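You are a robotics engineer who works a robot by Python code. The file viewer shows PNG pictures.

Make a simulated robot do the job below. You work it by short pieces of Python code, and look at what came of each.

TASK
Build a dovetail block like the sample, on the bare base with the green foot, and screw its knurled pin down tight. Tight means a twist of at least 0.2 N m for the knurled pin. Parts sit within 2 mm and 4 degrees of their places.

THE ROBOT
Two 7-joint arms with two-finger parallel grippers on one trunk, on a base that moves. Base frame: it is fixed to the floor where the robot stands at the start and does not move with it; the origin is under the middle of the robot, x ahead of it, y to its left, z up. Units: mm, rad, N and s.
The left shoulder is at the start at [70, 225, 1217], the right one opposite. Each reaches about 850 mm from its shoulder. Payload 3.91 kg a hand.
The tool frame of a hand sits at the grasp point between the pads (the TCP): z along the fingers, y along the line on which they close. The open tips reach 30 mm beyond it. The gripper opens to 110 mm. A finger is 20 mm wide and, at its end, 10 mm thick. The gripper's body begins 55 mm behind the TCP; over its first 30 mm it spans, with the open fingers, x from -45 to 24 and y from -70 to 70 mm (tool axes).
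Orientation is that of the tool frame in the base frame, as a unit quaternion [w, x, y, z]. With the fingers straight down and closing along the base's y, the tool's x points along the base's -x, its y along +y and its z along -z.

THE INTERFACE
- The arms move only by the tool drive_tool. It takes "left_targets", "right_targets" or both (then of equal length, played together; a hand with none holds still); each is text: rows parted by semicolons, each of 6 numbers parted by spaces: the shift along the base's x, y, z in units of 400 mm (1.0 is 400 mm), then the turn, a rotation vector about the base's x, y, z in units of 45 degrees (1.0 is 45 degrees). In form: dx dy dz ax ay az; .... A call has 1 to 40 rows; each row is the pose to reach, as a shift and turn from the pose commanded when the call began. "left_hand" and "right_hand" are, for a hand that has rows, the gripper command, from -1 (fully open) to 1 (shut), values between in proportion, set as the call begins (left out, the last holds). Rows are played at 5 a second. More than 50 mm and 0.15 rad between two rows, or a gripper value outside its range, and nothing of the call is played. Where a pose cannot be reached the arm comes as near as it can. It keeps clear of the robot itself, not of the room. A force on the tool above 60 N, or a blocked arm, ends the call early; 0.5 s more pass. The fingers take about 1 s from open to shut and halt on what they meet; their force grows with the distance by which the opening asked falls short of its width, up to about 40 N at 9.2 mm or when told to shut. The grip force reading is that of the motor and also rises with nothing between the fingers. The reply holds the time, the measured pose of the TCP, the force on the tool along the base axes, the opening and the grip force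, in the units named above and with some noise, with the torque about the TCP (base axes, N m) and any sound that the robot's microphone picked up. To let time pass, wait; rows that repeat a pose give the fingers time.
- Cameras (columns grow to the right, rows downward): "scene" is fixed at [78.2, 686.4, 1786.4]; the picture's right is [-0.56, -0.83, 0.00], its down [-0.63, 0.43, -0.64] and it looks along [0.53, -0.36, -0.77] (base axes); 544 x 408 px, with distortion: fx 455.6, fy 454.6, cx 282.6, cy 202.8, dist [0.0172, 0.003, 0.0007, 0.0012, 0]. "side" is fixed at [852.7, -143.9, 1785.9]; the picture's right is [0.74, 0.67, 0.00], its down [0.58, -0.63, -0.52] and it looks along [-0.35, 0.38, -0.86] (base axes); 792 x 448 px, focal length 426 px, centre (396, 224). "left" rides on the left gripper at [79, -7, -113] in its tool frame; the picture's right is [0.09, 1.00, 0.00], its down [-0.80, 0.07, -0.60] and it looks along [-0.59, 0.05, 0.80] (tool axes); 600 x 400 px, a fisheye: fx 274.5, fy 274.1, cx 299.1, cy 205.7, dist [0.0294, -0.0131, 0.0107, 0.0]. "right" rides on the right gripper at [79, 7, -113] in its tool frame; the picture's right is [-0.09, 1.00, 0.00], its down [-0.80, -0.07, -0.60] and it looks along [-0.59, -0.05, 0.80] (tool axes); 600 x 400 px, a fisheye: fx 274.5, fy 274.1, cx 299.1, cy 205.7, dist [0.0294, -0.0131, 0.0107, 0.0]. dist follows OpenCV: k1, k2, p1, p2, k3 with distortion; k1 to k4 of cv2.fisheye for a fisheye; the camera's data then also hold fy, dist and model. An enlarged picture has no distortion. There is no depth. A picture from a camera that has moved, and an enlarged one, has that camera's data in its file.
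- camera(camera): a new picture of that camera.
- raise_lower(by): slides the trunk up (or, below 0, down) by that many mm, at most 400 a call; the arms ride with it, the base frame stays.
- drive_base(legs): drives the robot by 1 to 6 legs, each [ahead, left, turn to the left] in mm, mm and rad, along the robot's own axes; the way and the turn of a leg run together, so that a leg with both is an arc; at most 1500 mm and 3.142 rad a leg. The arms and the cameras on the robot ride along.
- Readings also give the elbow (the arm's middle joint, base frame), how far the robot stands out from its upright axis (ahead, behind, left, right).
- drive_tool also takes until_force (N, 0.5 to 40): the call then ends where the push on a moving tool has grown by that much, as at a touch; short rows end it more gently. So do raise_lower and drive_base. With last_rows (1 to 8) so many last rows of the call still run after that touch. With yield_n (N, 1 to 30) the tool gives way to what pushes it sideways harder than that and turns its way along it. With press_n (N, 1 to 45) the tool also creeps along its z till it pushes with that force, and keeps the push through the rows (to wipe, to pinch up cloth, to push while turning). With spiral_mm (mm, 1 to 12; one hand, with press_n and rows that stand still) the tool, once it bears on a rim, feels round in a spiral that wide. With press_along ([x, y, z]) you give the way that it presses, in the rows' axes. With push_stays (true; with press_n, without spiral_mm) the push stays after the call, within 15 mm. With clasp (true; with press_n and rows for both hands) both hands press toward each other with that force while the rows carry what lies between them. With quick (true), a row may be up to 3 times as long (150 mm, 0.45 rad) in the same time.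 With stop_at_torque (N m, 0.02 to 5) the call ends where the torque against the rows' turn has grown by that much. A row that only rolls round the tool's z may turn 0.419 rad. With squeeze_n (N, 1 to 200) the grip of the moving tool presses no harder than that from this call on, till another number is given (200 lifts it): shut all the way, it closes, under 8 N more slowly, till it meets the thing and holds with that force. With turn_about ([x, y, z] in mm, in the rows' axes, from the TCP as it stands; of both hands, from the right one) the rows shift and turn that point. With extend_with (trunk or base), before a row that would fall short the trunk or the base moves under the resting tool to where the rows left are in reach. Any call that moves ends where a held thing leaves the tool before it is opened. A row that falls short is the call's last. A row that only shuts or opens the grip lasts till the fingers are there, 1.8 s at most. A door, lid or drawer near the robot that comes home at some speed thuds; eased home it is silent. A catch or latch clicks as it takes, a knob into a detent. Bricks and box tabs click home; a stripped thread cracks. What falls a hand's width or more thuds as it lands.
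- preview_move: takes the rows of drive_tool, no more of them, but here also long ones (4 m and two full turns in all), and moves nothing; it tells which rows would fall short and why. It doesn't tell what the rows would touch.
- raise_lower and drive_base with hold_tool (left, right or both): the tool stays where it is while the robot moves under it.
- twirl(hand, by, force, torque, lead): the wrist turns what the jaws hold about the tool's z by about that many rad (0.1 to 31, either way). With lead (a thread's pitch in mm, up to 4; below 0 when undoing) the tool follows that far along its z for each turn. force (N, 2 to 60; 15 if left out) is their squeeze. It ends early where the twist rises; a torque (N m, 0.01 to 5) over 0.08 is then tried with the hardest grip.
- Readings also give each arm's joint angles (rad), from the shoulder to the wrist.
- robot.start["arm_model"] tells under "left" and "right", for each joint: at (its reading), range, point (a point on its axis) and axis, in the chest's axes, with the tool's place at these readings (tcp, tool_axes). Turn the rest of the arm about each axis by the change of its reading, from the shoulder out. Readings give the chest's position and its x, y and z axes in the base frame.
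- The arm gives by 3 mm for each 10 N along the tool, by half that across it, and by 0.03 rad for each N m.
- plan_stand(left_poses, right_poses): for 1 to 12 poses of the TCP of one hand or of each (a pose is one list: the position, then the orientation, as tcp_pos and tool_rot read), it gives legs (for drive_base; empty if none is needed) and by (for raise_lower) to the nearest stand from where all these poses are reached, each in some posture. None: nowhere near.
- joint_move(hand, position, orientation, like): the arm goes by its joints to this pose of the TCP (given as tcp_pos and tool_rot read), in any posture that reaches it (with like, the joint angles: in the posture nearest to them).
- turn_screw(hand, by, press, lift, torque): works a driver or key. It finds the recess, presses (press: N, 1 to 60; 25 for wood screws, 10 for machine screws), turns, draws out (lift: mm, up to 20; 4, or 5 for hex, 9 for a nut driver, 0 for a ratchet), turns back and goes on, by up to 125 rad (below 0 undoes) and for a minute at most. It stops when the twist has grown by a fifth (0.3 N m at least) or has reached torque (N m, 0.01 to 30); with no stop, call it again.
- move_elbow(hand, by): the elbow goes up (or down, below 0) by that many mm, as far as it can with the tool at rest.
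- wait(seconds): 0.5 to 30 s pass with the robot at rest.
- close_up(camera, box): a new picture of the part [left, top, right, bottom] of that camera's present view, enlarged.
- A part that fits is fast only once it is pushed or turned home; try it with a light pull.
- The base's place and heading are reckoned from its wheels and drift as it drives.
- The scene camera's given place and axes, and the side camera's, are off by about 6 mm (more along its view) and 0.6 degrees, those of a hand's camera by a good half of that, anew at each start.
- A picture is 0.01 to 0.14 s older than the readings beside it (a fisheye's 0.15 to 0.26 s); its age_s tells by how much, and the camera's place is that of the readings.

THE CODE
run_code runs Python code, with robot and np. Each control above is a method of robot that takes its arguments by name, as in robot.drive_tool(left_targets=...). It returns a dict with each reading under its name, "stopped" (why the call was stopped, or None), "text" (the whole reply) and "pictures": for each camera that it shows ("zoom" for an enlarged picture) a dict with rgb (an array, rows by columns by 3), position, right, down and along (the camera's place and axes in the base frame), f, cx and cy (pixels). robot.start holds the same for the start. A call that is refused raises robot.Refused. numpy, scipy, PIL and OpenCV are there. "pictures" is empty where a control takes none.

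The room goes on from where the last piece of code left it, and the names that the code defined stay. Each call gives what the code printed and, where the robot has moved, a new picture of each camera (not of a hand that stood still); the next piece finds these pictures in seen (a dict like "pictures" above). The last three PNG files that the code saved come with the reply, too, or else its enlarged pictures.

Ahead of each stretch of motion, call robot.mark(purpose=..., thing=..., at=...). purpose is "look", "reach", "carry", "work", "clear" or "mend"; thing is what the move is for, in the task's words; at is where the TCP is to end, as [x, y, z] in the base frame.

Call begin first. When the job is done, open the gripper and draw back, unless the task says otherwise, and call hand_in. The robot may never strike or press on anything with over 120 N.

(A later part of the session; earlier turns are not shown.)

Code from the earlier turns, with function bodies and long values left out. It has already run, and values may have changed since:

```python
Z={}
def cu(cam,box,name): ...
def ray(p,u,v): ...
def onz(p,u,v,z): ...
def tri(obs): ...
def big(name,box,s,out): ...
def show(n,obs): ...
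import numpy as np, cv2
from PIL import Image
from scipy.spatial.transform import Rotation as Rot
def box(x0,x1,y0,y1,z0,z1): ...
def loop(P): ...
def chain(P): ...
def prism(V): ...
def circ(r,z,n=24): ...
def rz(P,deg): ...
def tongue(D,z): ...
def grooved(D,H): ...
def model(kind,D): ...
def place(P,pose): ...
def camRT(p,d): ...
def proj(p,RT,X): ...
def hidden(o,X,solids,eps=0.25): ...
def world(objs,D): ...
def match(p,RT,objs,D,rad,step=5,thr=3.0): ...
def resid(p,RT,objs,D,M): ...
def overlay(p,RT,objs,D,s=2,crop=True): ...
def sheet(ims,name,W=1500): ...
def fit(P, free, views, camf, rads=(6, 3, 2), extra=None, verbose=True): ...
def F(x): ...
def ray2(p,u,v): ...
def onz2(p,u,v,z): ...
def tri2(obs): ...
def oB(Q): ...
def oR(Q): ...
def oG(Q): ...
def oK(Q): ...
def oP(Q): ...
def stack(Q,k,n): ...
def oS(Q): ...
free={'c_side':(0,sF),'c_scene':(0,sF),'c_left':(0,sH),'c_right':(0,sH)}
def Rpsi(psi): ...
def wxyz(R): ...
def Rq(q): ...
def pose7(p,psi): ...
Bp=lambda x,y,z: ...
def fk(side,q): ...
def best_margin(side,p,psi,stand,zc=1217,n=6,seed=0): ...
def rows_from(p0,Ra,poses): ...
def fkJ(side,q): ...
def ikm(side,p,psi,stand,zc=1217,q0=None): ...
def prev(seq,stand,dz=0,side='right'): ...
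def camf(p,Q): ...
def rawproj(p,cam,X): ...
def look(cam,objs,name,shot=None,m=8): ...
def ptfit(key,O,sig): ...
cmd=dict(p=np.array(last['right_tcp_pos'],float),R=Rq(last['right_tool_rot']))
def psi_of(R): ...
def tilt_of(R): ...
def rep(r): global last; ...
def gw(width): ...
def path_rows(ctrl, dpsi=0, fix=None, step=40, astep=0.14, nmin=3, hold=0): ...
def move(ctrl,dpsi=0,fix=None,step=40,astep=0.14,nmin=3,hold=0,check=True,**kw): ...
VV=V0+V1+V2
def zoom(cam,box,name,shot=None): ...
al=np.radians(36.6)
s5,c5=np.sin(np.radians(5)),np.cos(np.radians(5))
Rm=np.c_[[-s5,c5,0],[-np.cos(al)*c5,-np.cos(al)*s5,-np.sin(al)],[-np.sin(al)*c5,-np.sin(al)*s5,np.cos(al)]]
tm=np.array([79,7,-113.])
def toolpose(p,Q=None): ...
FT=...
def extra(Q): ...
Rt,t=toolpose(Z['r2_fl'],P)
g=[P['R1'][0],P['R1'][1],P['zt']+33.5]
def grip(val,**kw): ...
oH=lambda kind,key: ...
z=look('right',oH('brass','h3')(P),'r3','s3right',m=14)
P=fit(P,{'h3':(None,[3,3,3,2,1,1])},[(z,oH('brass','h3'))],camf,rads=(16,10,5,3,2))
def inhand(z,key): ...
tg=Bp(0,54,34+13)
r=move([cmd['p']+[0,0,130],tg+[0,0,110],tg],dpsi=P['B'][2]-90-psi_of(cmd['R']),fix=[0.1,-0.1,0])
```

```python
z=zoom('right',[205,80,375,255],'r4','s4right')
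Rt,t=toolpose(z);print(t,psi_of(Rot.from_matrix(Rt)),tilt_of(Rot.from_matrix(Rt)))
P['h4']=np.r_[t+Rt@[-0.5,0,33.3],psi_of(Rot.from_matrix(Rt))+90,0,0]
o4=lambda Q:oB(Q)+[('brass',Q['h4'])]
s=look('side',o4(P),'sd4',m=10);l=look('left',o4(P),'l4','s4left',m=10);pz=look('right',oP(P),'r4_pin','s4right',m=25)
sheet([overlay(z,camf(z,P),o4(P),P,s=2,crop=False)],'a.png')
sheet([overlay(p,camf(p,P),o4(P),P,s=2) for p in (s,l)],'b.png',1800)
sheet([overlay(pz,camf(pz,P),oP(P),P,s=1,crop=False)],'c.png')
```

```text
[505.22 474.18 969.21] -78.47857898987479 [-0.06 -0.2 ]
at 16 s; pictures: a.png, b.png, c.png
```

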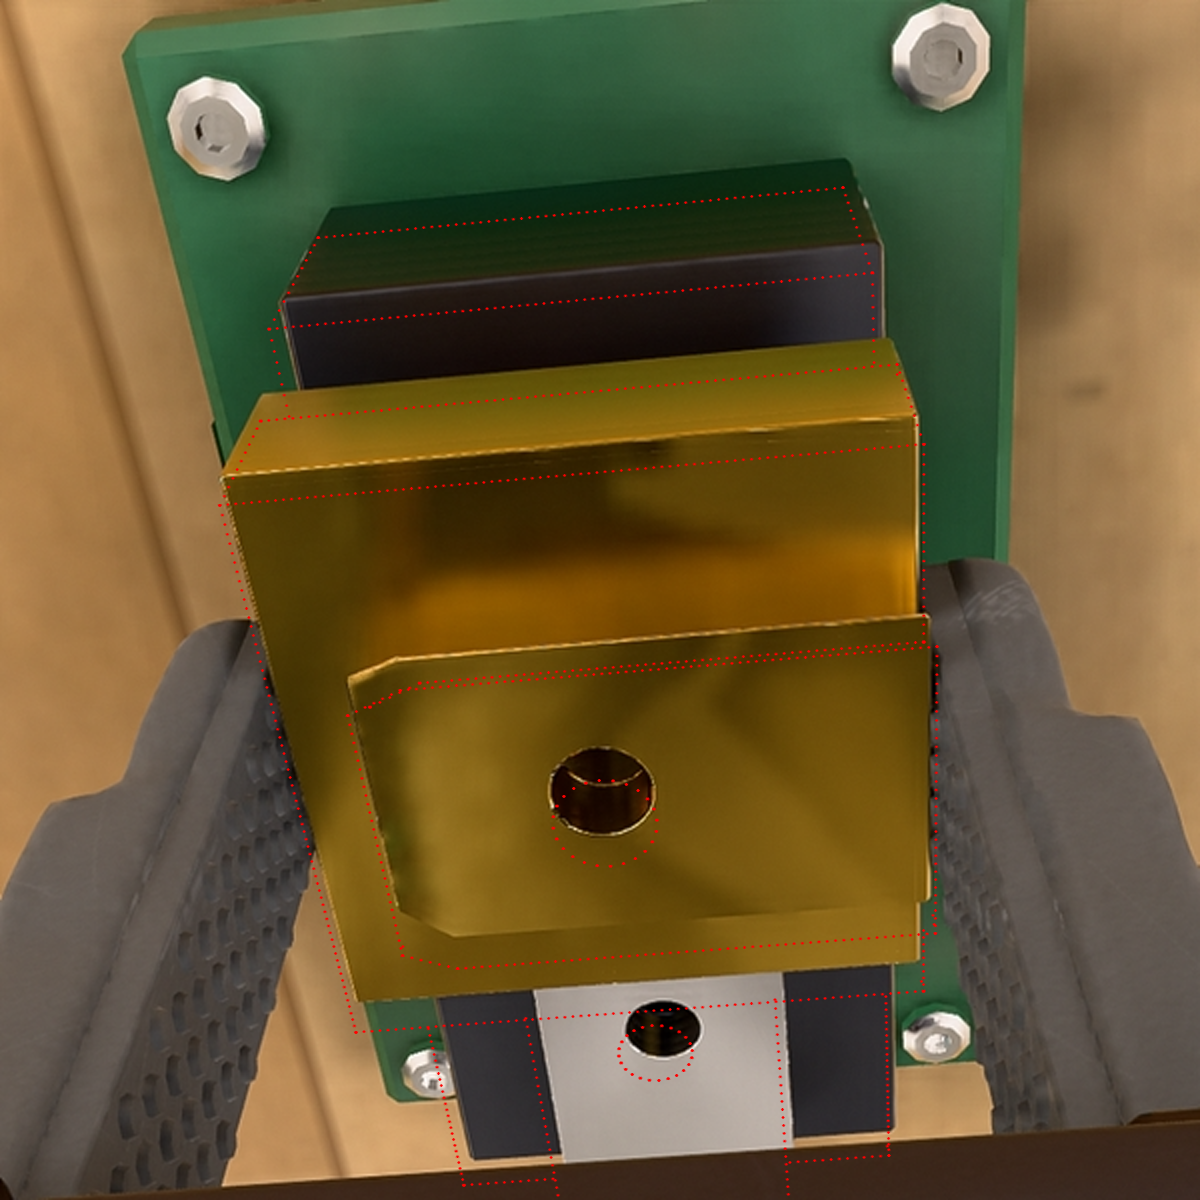

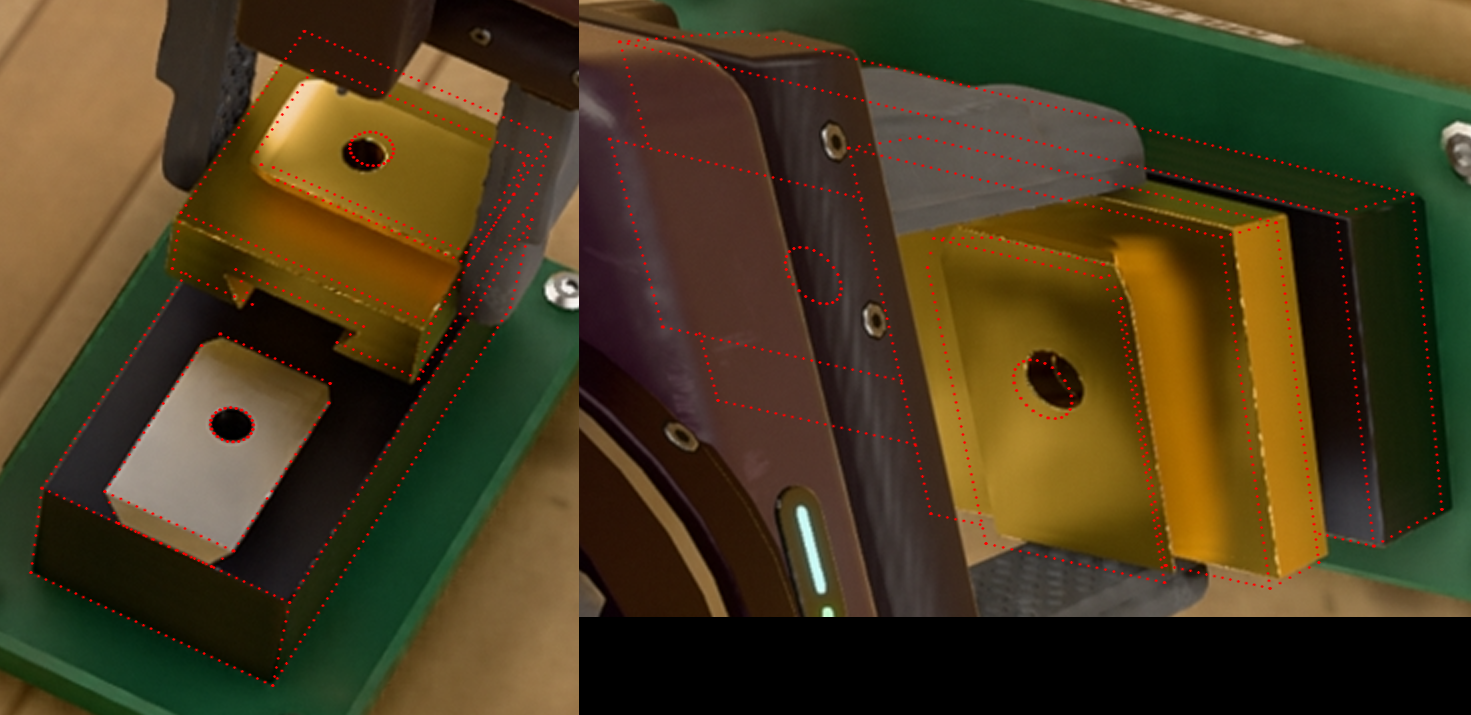

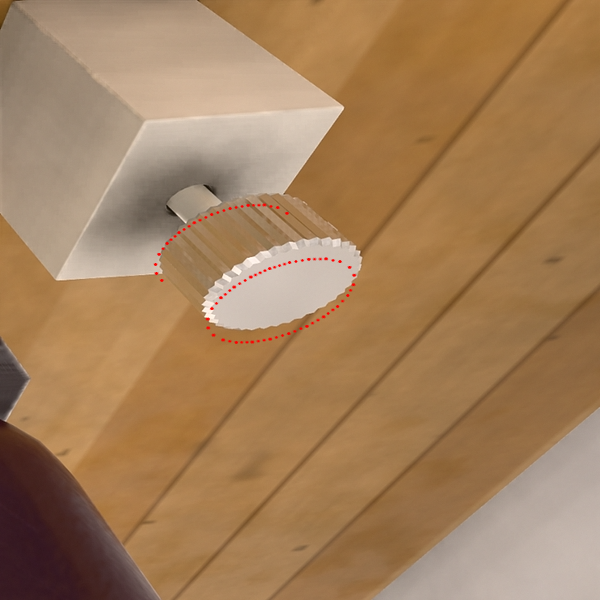

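```python
w,L,H1,H2,H3,bw,th,Hb=[P[k] for k in 'w L H1 H2 H3 bw th Hb'.split()]
h=lambda *a:[x/2-.25 for x in a]
ptfit('s4right',[(oB,[0,0,th],'r4',*h(663,1029)),(oB,[-w,L,0],'r4',*h(281,298)),(oB,[w,L,0],'r4',*h(882,241)),(oB,[w,-w,0],'r4',*h(895,1129)),(oB,[-w,-w,0],'r4',*h(470,1160)),(oB,[w,L,-Hb],'r4',*h(849,158)),(oP,[0,0,14.6],'r4_pin',282,284)],[3,3,3,.3,.3,.3])
oh=oH('brass','h4')
ptfit('h4',[(oh,[0,0,H1+th],'r4',*h(602,791)),(oh,[-w,w,H1],'r4',*h(222,477)),(oh,[w,w,H1],'r4',*h(918,416)),(oh,[w,-w,H1],'r4',*h(919,960)),(oh,[-w,-w,H1],'r4',*h(355,1001)),(oh,[w,w,0],'r4',*h(892,337))],[3,3,3,1,1,1])
Z['r4']['mask']=[[(0,597),(600,555),(600,600),(0,600)]]
pp=proj(Z['l4'],camf(Z['l4'],P),place(np.array([[-w,-w,H1],[w,-w,H1]]),P['h4']))
Z['l4']['mask']=[[(0,0),(pp[0][0]+120,0),(pp[0][0]+120,pp[0][1]+20),(pp[0][0]+10,pp[0][1]+45),(pp[1][0]+10,pp[1][1]-5),(pp[1][0]+110,pp[1][1]),(pp[1][0]+110,600),(0,600)]]
pp=proj(Z['sd4'],camf(Z['sd4'],P),place(np.array([[-w-5,10,H1],[15,8,H1+th],[20,-20,H1+th],[w+10,-15,0],[w+20,60,0],[-w-10,60,H1]]),P['h4']))
Z['sd4']['mask']=[[tuple(q) for q in pp]]
V4=[(Z['r4'],o4),(Z['sd4'],o4),(Z['l4'],o4),(Z['r4_pin'],oP)]
sN=[1,1,1,.1,.1,.1]
P=fit(P,{'s4left':(0,[2,2,2,.2,.2,.2])},V4[2:3],camf,rads=(8,4),verbose=False)
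P=fit(P,{'s4right':(0,[2,2,2,.15,.15,.15]),'s4left':(0,[2,2,2,.2,.2,.2]),'h4':(None,[3,3,3,2,1,1])},V4,camf,rads=(5,3,2))
def rel(key):
    hh=P[key];d=rz(hh[:3]-Bp(0,0,0),-P['B'][2]);print('rel to base',d,'yaw %.2f'%(hh[3]-P['B'][2]),'tilt',hh[4:]);return d
rel('h4');ih=inhand(Z['r4'],'h4')
sheet([overlay(p,camf(p,P),f(P),P,s=2) for p,f in V4[:2]],'a.png',1800)
```

```text
s4right [-1.05  2.61 -0.28 -0.12  0.02  0.1 ] 1.212572049501773
h4 [504.38 472.69 934.92  11.43   0.34   0.  ] 0.759484953111496
med res {'r4': (728, 0.3), 'sd4': (426, 0.48), 'l4': (385, 0.25), 'r4_pin': (74, 0.51)}
s4right [-1.04  1.98  0.51 -0.23  0.04 -0.03] +- [0.18 0.31 0.13 0.09 0.05 0.03]
s4left [-1.01  0.18 -0.29  0.07 -0.06 -0.1 ] +- [1.09 1.01 0.9  0.12 0.12 0.13]
h4 [504.49 472.64 934.41  11.75   0.48  -0.21] +- [0.08 0.07 0.13 0.1  0.14 0.19]
rel to base [-0.5  52.69 11.35] yaw 0.12 tilt [ 0.48 -0.21]
tool [504.55 471.74 970.3 ] psi -78.44 [-0.29 -0.25] part in tool [ 1.1   0.01 35.89] dyaw 90.18
at 16 s; pictures: a.png
```

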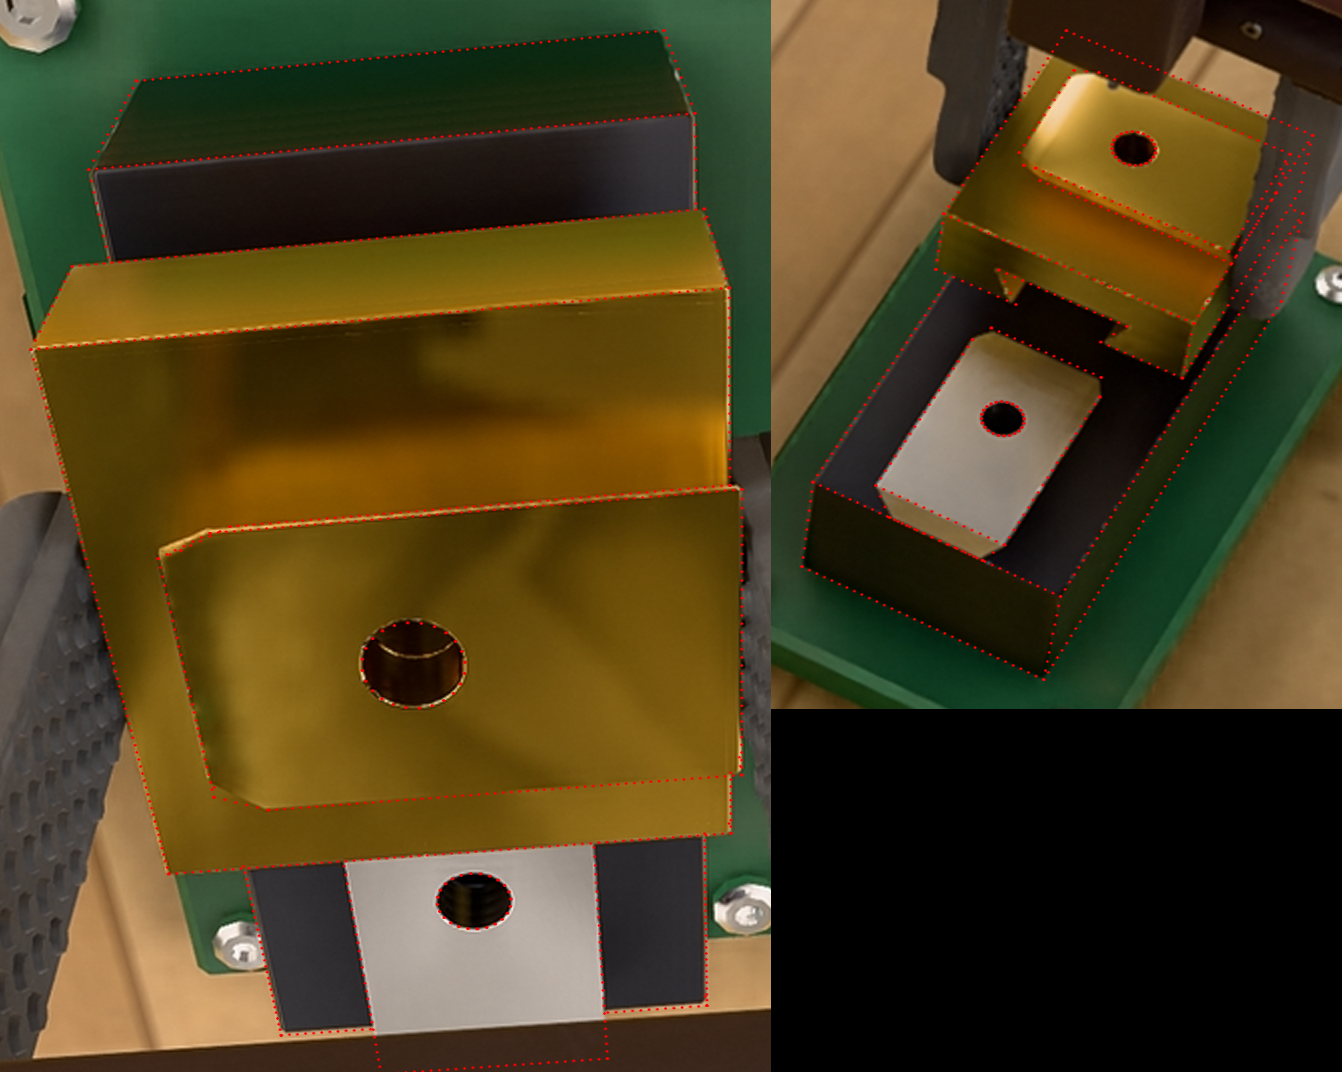

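```python
def steps(D,rot=(0,0,0),nrot=2,**kw):
    # D: shifts in the block's own axes, from the commanded pose
    D=rz(np.array(D,float),P['B'][2])
    rows='; '.join(' '.join('%.6f'%v for v in np.r_[d/400,np.array(rot)*min(1,(i+1)/nrot)/45]) for i,d in enumerate(D))
    r=robot.drive_tool(right_targets=rows,**kw)
    cmd['R']=Rot.from_rotvec(np.radians(rot))*cmd['R']
    cmd['p']=np.array(r['right_tcp_pos'],float) if (r['stopped'] or 'press_n' in kw or 'yield_n' in kw) else cmd['p']+D[-1]
    rep(r);return r
r=steps([[.25,-.5,-3.5],[.5,-1,-7.5],[.5,-1,-9.5]]+[[.5,-1,-z] for z in np.arange(10.2,14.6,0.6)],rot=(-0.2,0.2,-0.1),until_force=2.5)
def measure(n,kind,guess,nstack,cams=('right','side'),rads=(8,5,3,2),box=[205,80,375,255],sig=[2,2,1,1,.5,.5]):
    key='h%d'%n;shot='s%dright'%n
    P[key]=np.r_[Bp(*guess),P['B'][2],0,0]
    f=lambda Q:stack(Q,'B',nstack)+[(kind,Q[key])]
    z=zoom('right',box,'r%d'%n,shot);V=[(z,f)]
    z['mask']=Z['r4']['mask'] if box==[205,80,375,255] else []
    # start the hand camera from the known in-hand pose
    Rt,t=toolpose(z);R,o=camRT(z,np.zeros(6));P[shot]=np.r_[R.T@(P[key][:3]-Rt@ih-t),0,0,0];print('init shot',P[shot][:3],'tool by camera',t)
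    if 'side' in cams: V.append((look('side',f(P),'sd%d'%n,m=10),f))
    return V,key,shot
def refine(V,key,shot,rads=(10,6,3,2),sig=[2,2,1,1,.5,.5],name='a.png'):
    global P,ih
    P=fit(P,{shot:(0,[2,2,2,.15,.15,.15]),key:(None,sig)},V,camf,rads=rads)
    d=rel(key);ih=inhand(V[0][0],key)
    sheet([overlay(p,camf(p,P),f(P),P,s=2) for p,f in V],name,1800);return d
V5,key,shot=measure(5,'brass',[0,51.7,0],1);d=refine(V5,key,shot)
```

```text
t 18.7 stop stopped in row 9 (right hand): the force on the tool changed by as much as was asked; the commanded pose now lies on the row's line, as far along as the tool got | tcp [508.5, 474.4, 957.7] cmd [508.5 474.4 957.7] psi -78.39 tilt [-0.16 -0.02] | F [0.1, -0.2, -4.1] T [0.01, 0.03, 0.0] w 55.6 g 40.0 
  q [1.997, -0.185, -1.97, 1.566, -1.093, 0.417, -1.239] chest [178.3, 237.4, 1216.7]
   ["right joints allow a turn about the tool's z of: [4.363, -1.571]", "stopped in row 9 (right hand): the force on the tool changed by as much as was asked; the commanded pose now lies on the row's line, as far along as the tool got"]
init shot [-2.14  3.33 -0.  ] tool by camera [507.23 473.66 956.96]
med res {'r5': (737, 0.25), 'sd5': (508, 0.39)}
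s5right [ 0.32  1.95 -0.93 -0.24  0.02  0.04] +- [0.36 0.31 0.14 0.1  0.11 0.08]
h5 [507.48 473.13 923.48  11.61   0.32   0.21] +- [0.09 0.07 0.11 0.12 0.14 0.2 ]
rel to base [ 2.53 52.57  0.42] yaw -0.01 tilt [0.32 0.21]
tool [507.78 472.23 959.21] psi -78.50 [-0.36 -0.03] part in tool [ 1.16 -0.09 35.72] dyaw 90.11
at 19 s; pictures: scene, right, side, a.png
```

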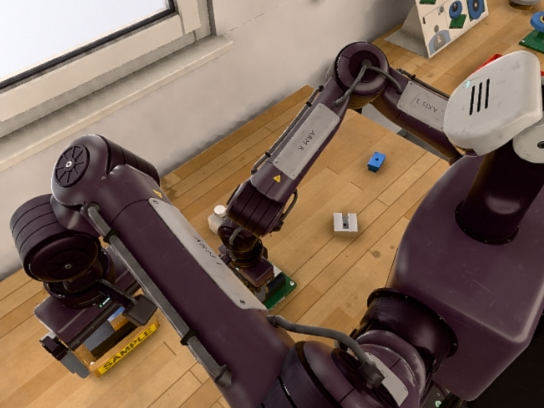

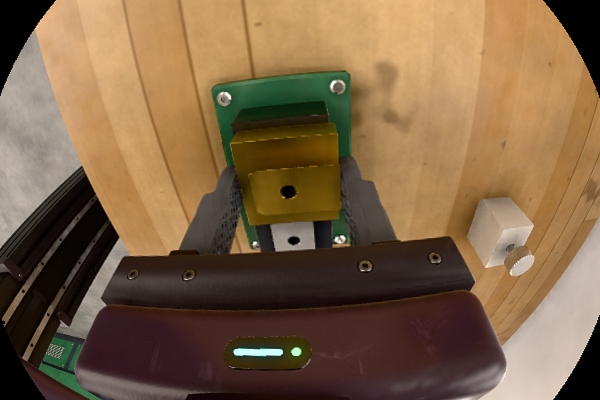

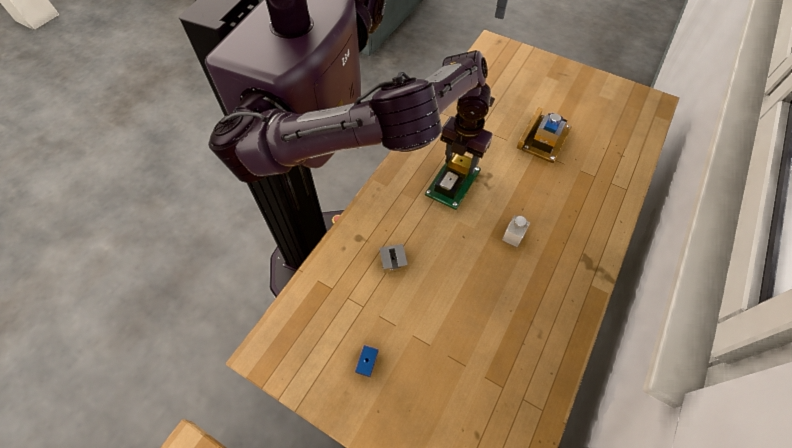

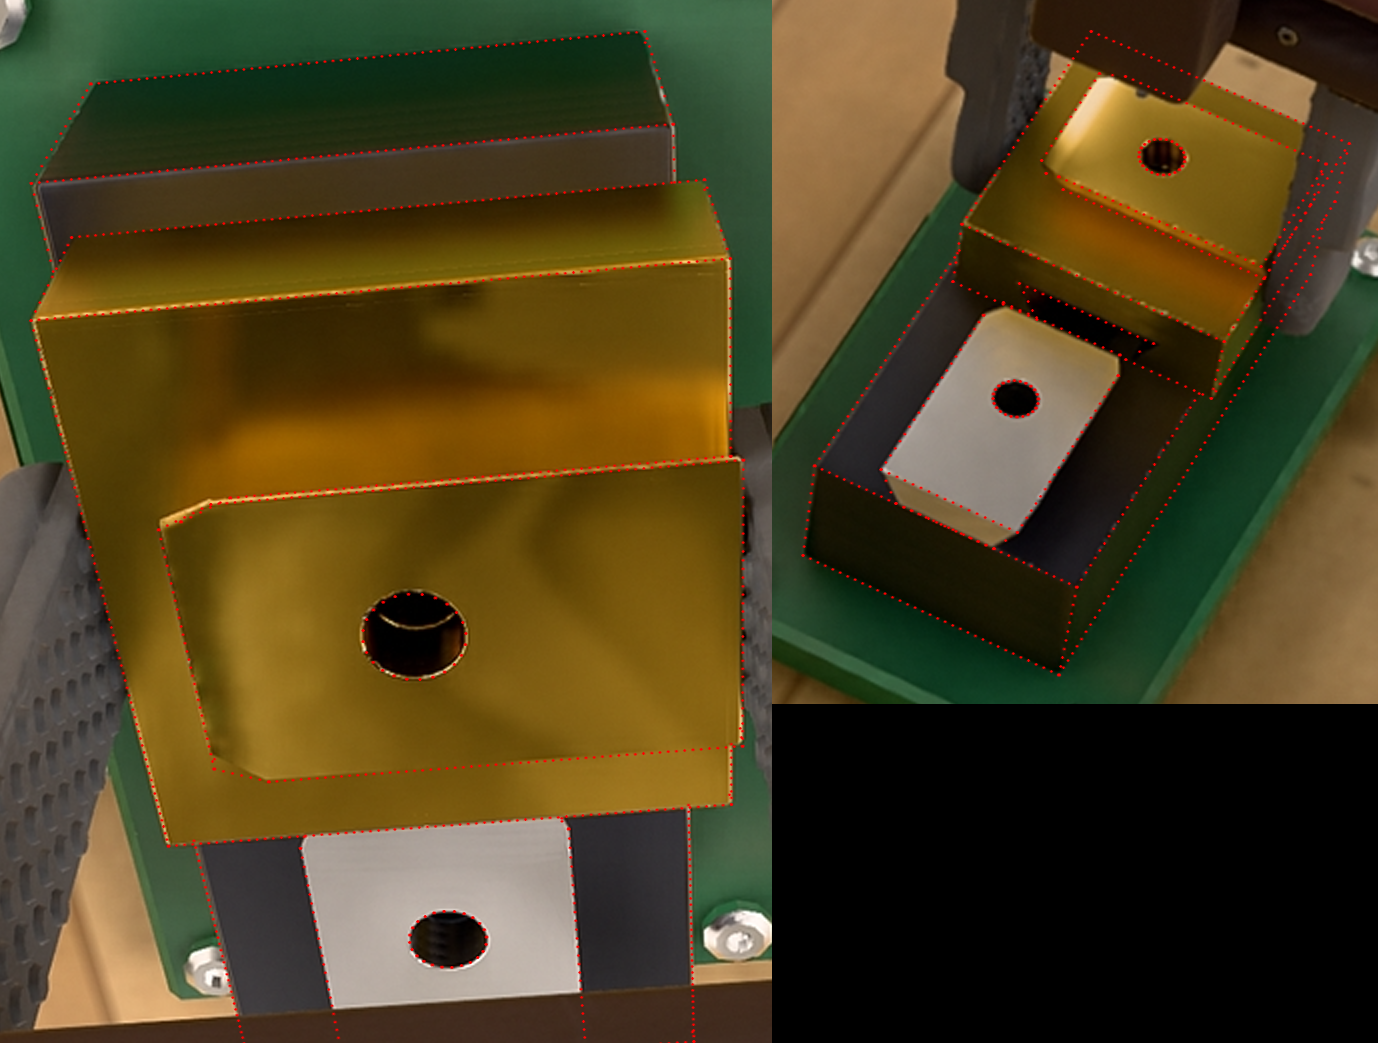

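```python
robot.mark(purpose='work',thing='brass slider onto the dovetail of the base',at=list(Bp(0,-1,35)))
r=steps([[-1.2,-2,0],[-2.3,-4,0],[-2.3,-4,0],[-2.3,-4,0]],rot=(-0.1,0,0))
V6,key,shot=measure(6,'brass',[0.2,48.6,0.3],1);d=refine(V6,key,shot)
```

```text
t 19.6 stop None | tcp [505.4, 470.1, 957.0] cmd [507.05 470.02 957.7 ] psi -78.39 tilt [-0.23 -0.11] | F [0.4, -0.1, -4.5] T [-0.01, -0.01, 0.02] w 55.6 g 39.6 
  q [1.998, -0.173, -1.965, 1.588, -1.094, 0.41, -1.229] chest [178.3, 237.4, 1216.7]
   ['right_mean force: [0.45, -0.22, -4.38]', "right joints allow a turn about the tool's z of: [4.363, -1.571]"]
init shot [0.74 2.9  0.37] tool by camera [505.3  470.17 957.65]
med res {'r6': (737, 0.26), 'sd6': (506, 0.46)}
s6right [ 0.12  2.18 -0.34 -0.3   0.01  0.04] +- [0.36 0.3  0.14 0.09 0.11 0.08]
h6 [505.38 468.91 923.85  11.59   0.26   0.24] +- [0.08 0.07 0.11 0.12 0.14 0.2 ]
rel to base [-0.38 48.85  0.78] yaw -0.03 tilt [0.26 0.24]
tool [505.69 468.07 959.64] psi -78.49 [-0.41 -0.05] part in tool [ 1.13 -0.12 35.79] dyaw 90.09
at 20 s; pictures: scene, right, side, a.png
```

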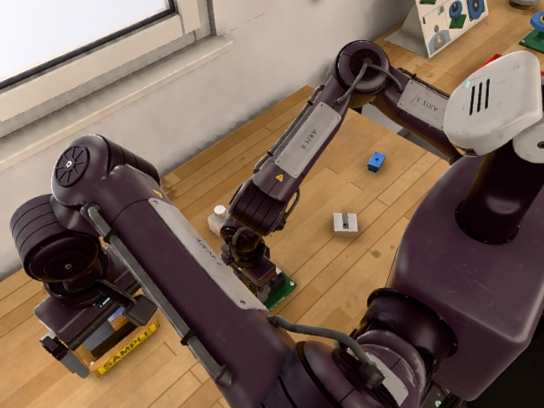

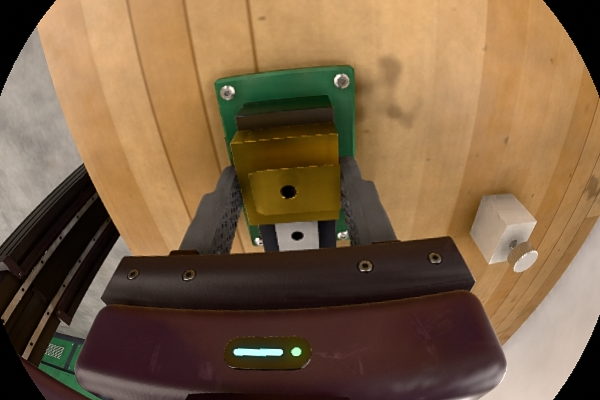

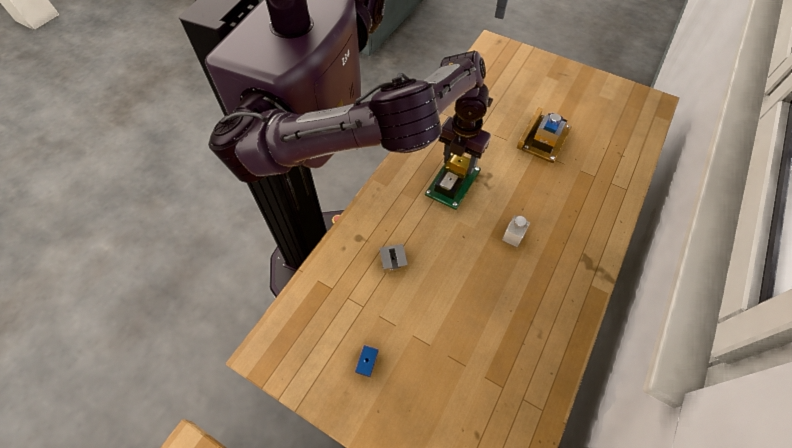

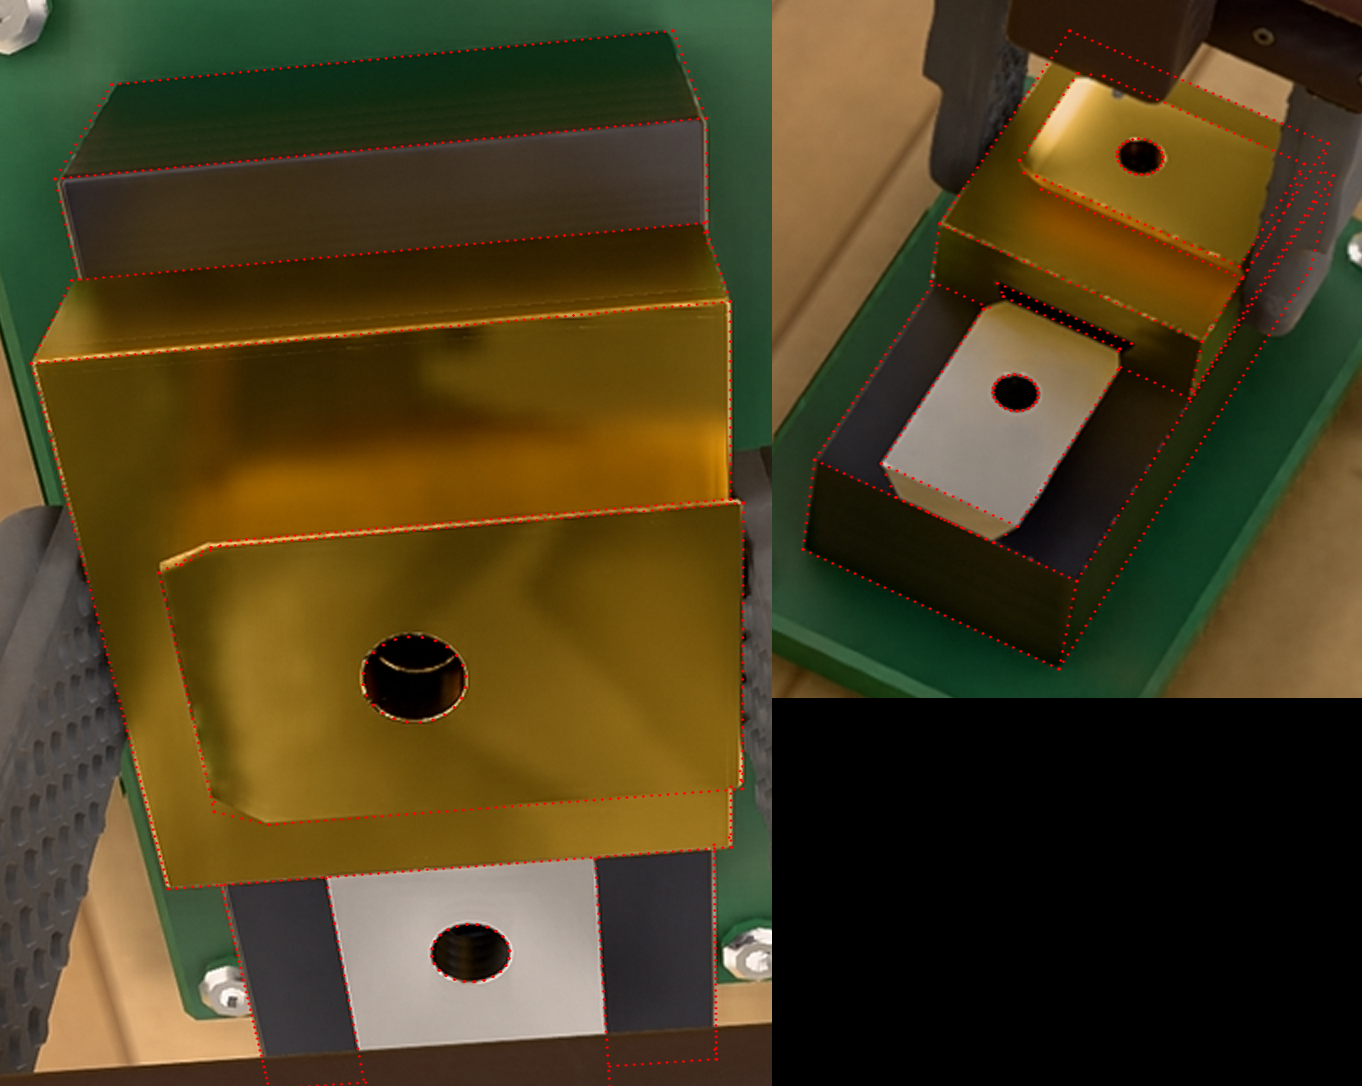

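```python
ys=[0.7,2,3.5,5,7,10,14,18,22,26,30,34,38,42,45,47,48,49,50,51,52,53]
r=steps([[0.2,-y,-0.8] for y in ys],until_force=14)
V7,key,shot=measure(7,'brass',[0,0,0.3],1);d=refine(V7,key,shot)
```

```text
t 24.4 stop None | tcp [516.3, 420.6, 957.4] cmd [517.93 418.15 956.9 ] psi -78.39 tilt [0.32 0.03] | F [-2.9, 10.8, -7.0] T [0.09, 0.07, -0.06] w 55.6 g 40.2 
  q [2.012, 0.0, -1.972, 1.787, -1.079, 0.342, -1.222] chest [178.5, 237.8, 1216.3]
   ["right joints allow a turn about the tool's z of: [4.363, -2.094]"]
init shot [-0.73  2.52 -0.12] tool by camera [516.53 421.8  957.56]
med res {'r7': (543, 0.35), 'sd7': (401, 0.5)}
s7right [-0.8   1.19 -0.47 -0.14 -0.01  0.04] +- [0.38 0.43 0.17 0.14 0.14 0.1 ]
h7 [515.44 422.   922.97  11.67   0.92   0.29] +- [0.14 0.27 0.32 0.13 0.17 0.21]
rel to base [ 0.03  0.88 -0.09] yaw 0.05 tilt [0.92 0.29]
tool [515.84 420.76 958.83] psi -78.43 [0.32 0.12] part in tool [ 1.09 -0.11 35.87] dyaw 90.10
at 24 s; pictures: scene, right, side, a.png
```

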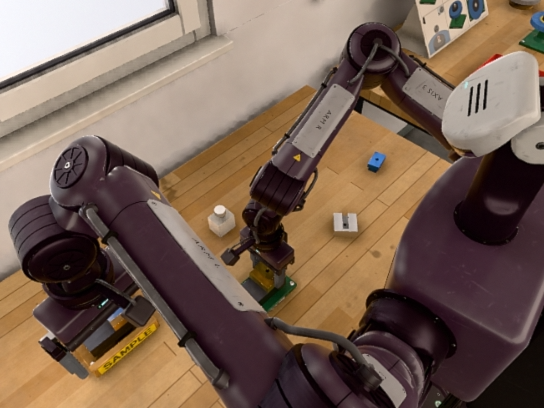

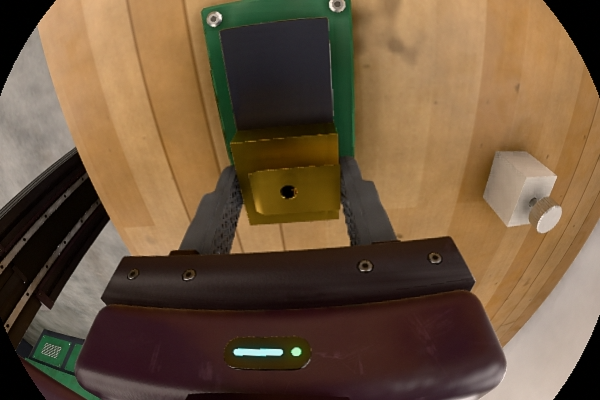

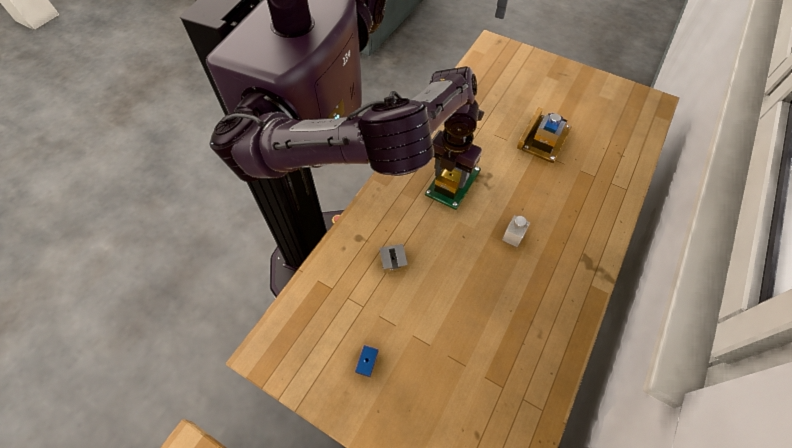

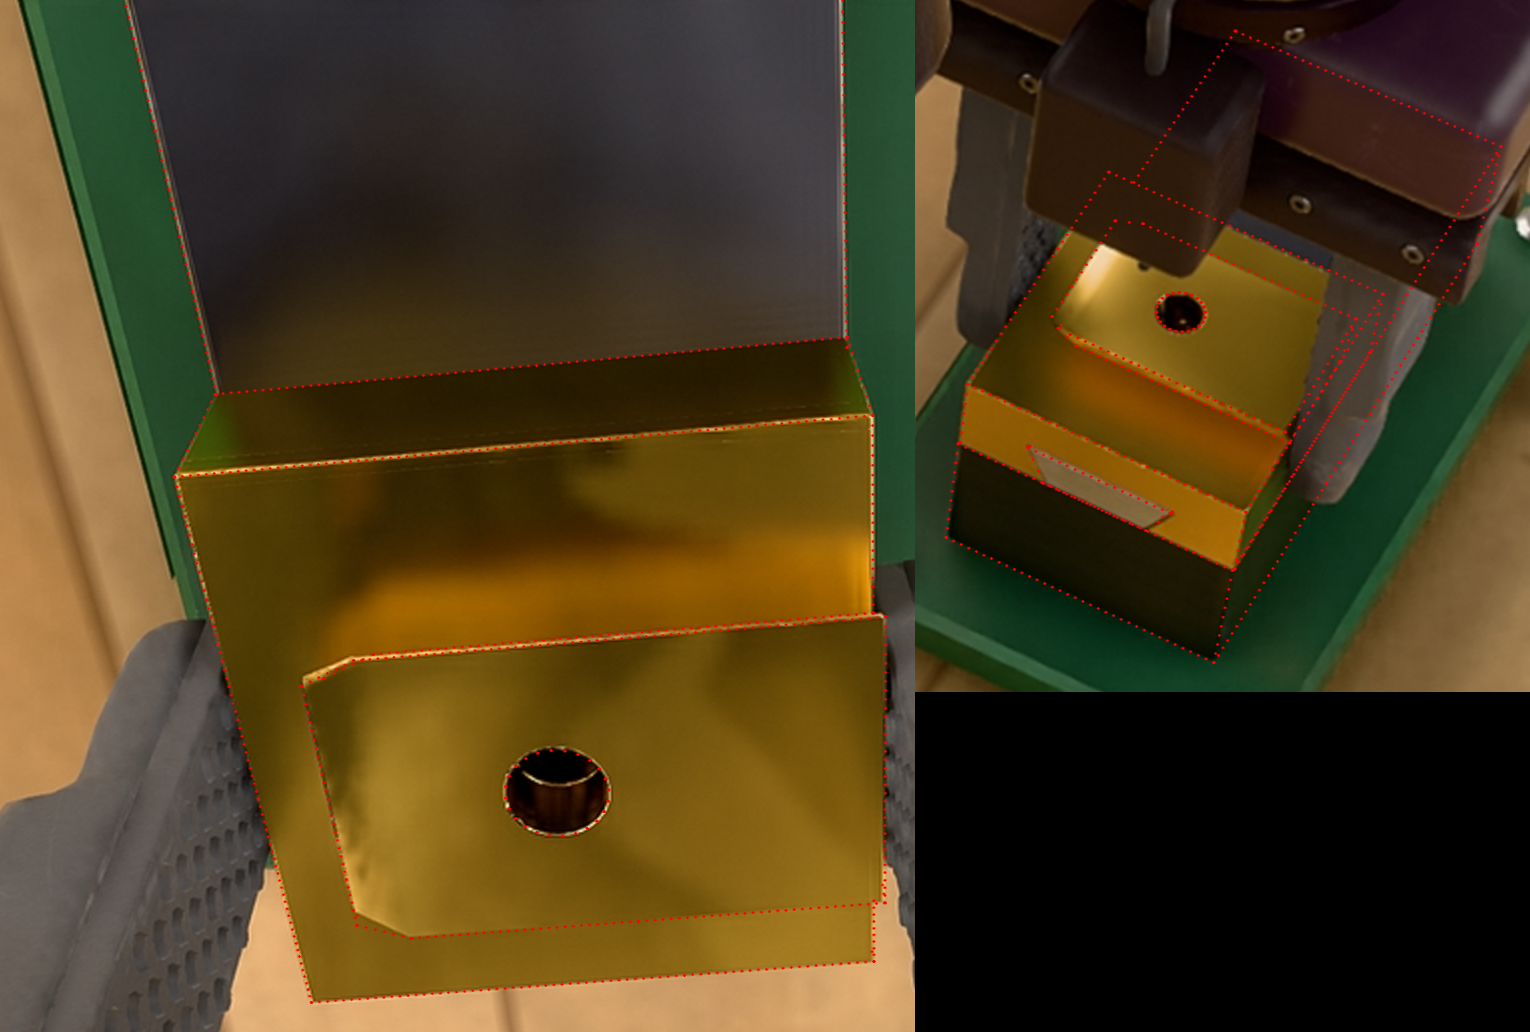

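```python
a=zoom('side',[432,172,466,204],'t1');b=zoom('right',[195,0,365,175],'r7b','s7right')
Image.fromarray(a['rgb']).resize((1584,896),Image.BICUBIC).save('a.png')
f=V7[0][1]
V7b=[V7[0],(b,f)]
Pk=dict(P)
d=refine(V7b,key,shot,rads=(5,3,2),name='b.png')
c=look('scene',f(P),'sc7');l=look('left',f(P),'l7','s4left')
sheet([overlay(p,camf(p,P),f(P),P,s=2) for p in (c,l)],'c.png',2000)
```

```text
med res {'r7': (540, 0.28), 'r7b': (369, 0.15)}
s7right [-0.72  1.85  0.18 -0.07 -0.    0.01] +- [0.38 0.36 0.23 0.14 0.12 0.11]
h7 [515.58 421.31 922.75  11.69   1.17   0.44] +- [0.11 0.08 0.26 0.14 0.17 0.24]
rel to base [ 0.03  0.18 -0.31] yaw 0.06 tilt [1.17 0.44]
tool [516.02 420.   958.6 ] psi -78.40 [0.39 0.14] part in tool [ 1.12 -0.12 35.86] dyaw 90.09
at 24 s; pictures: a.png, b.png, c.png
```

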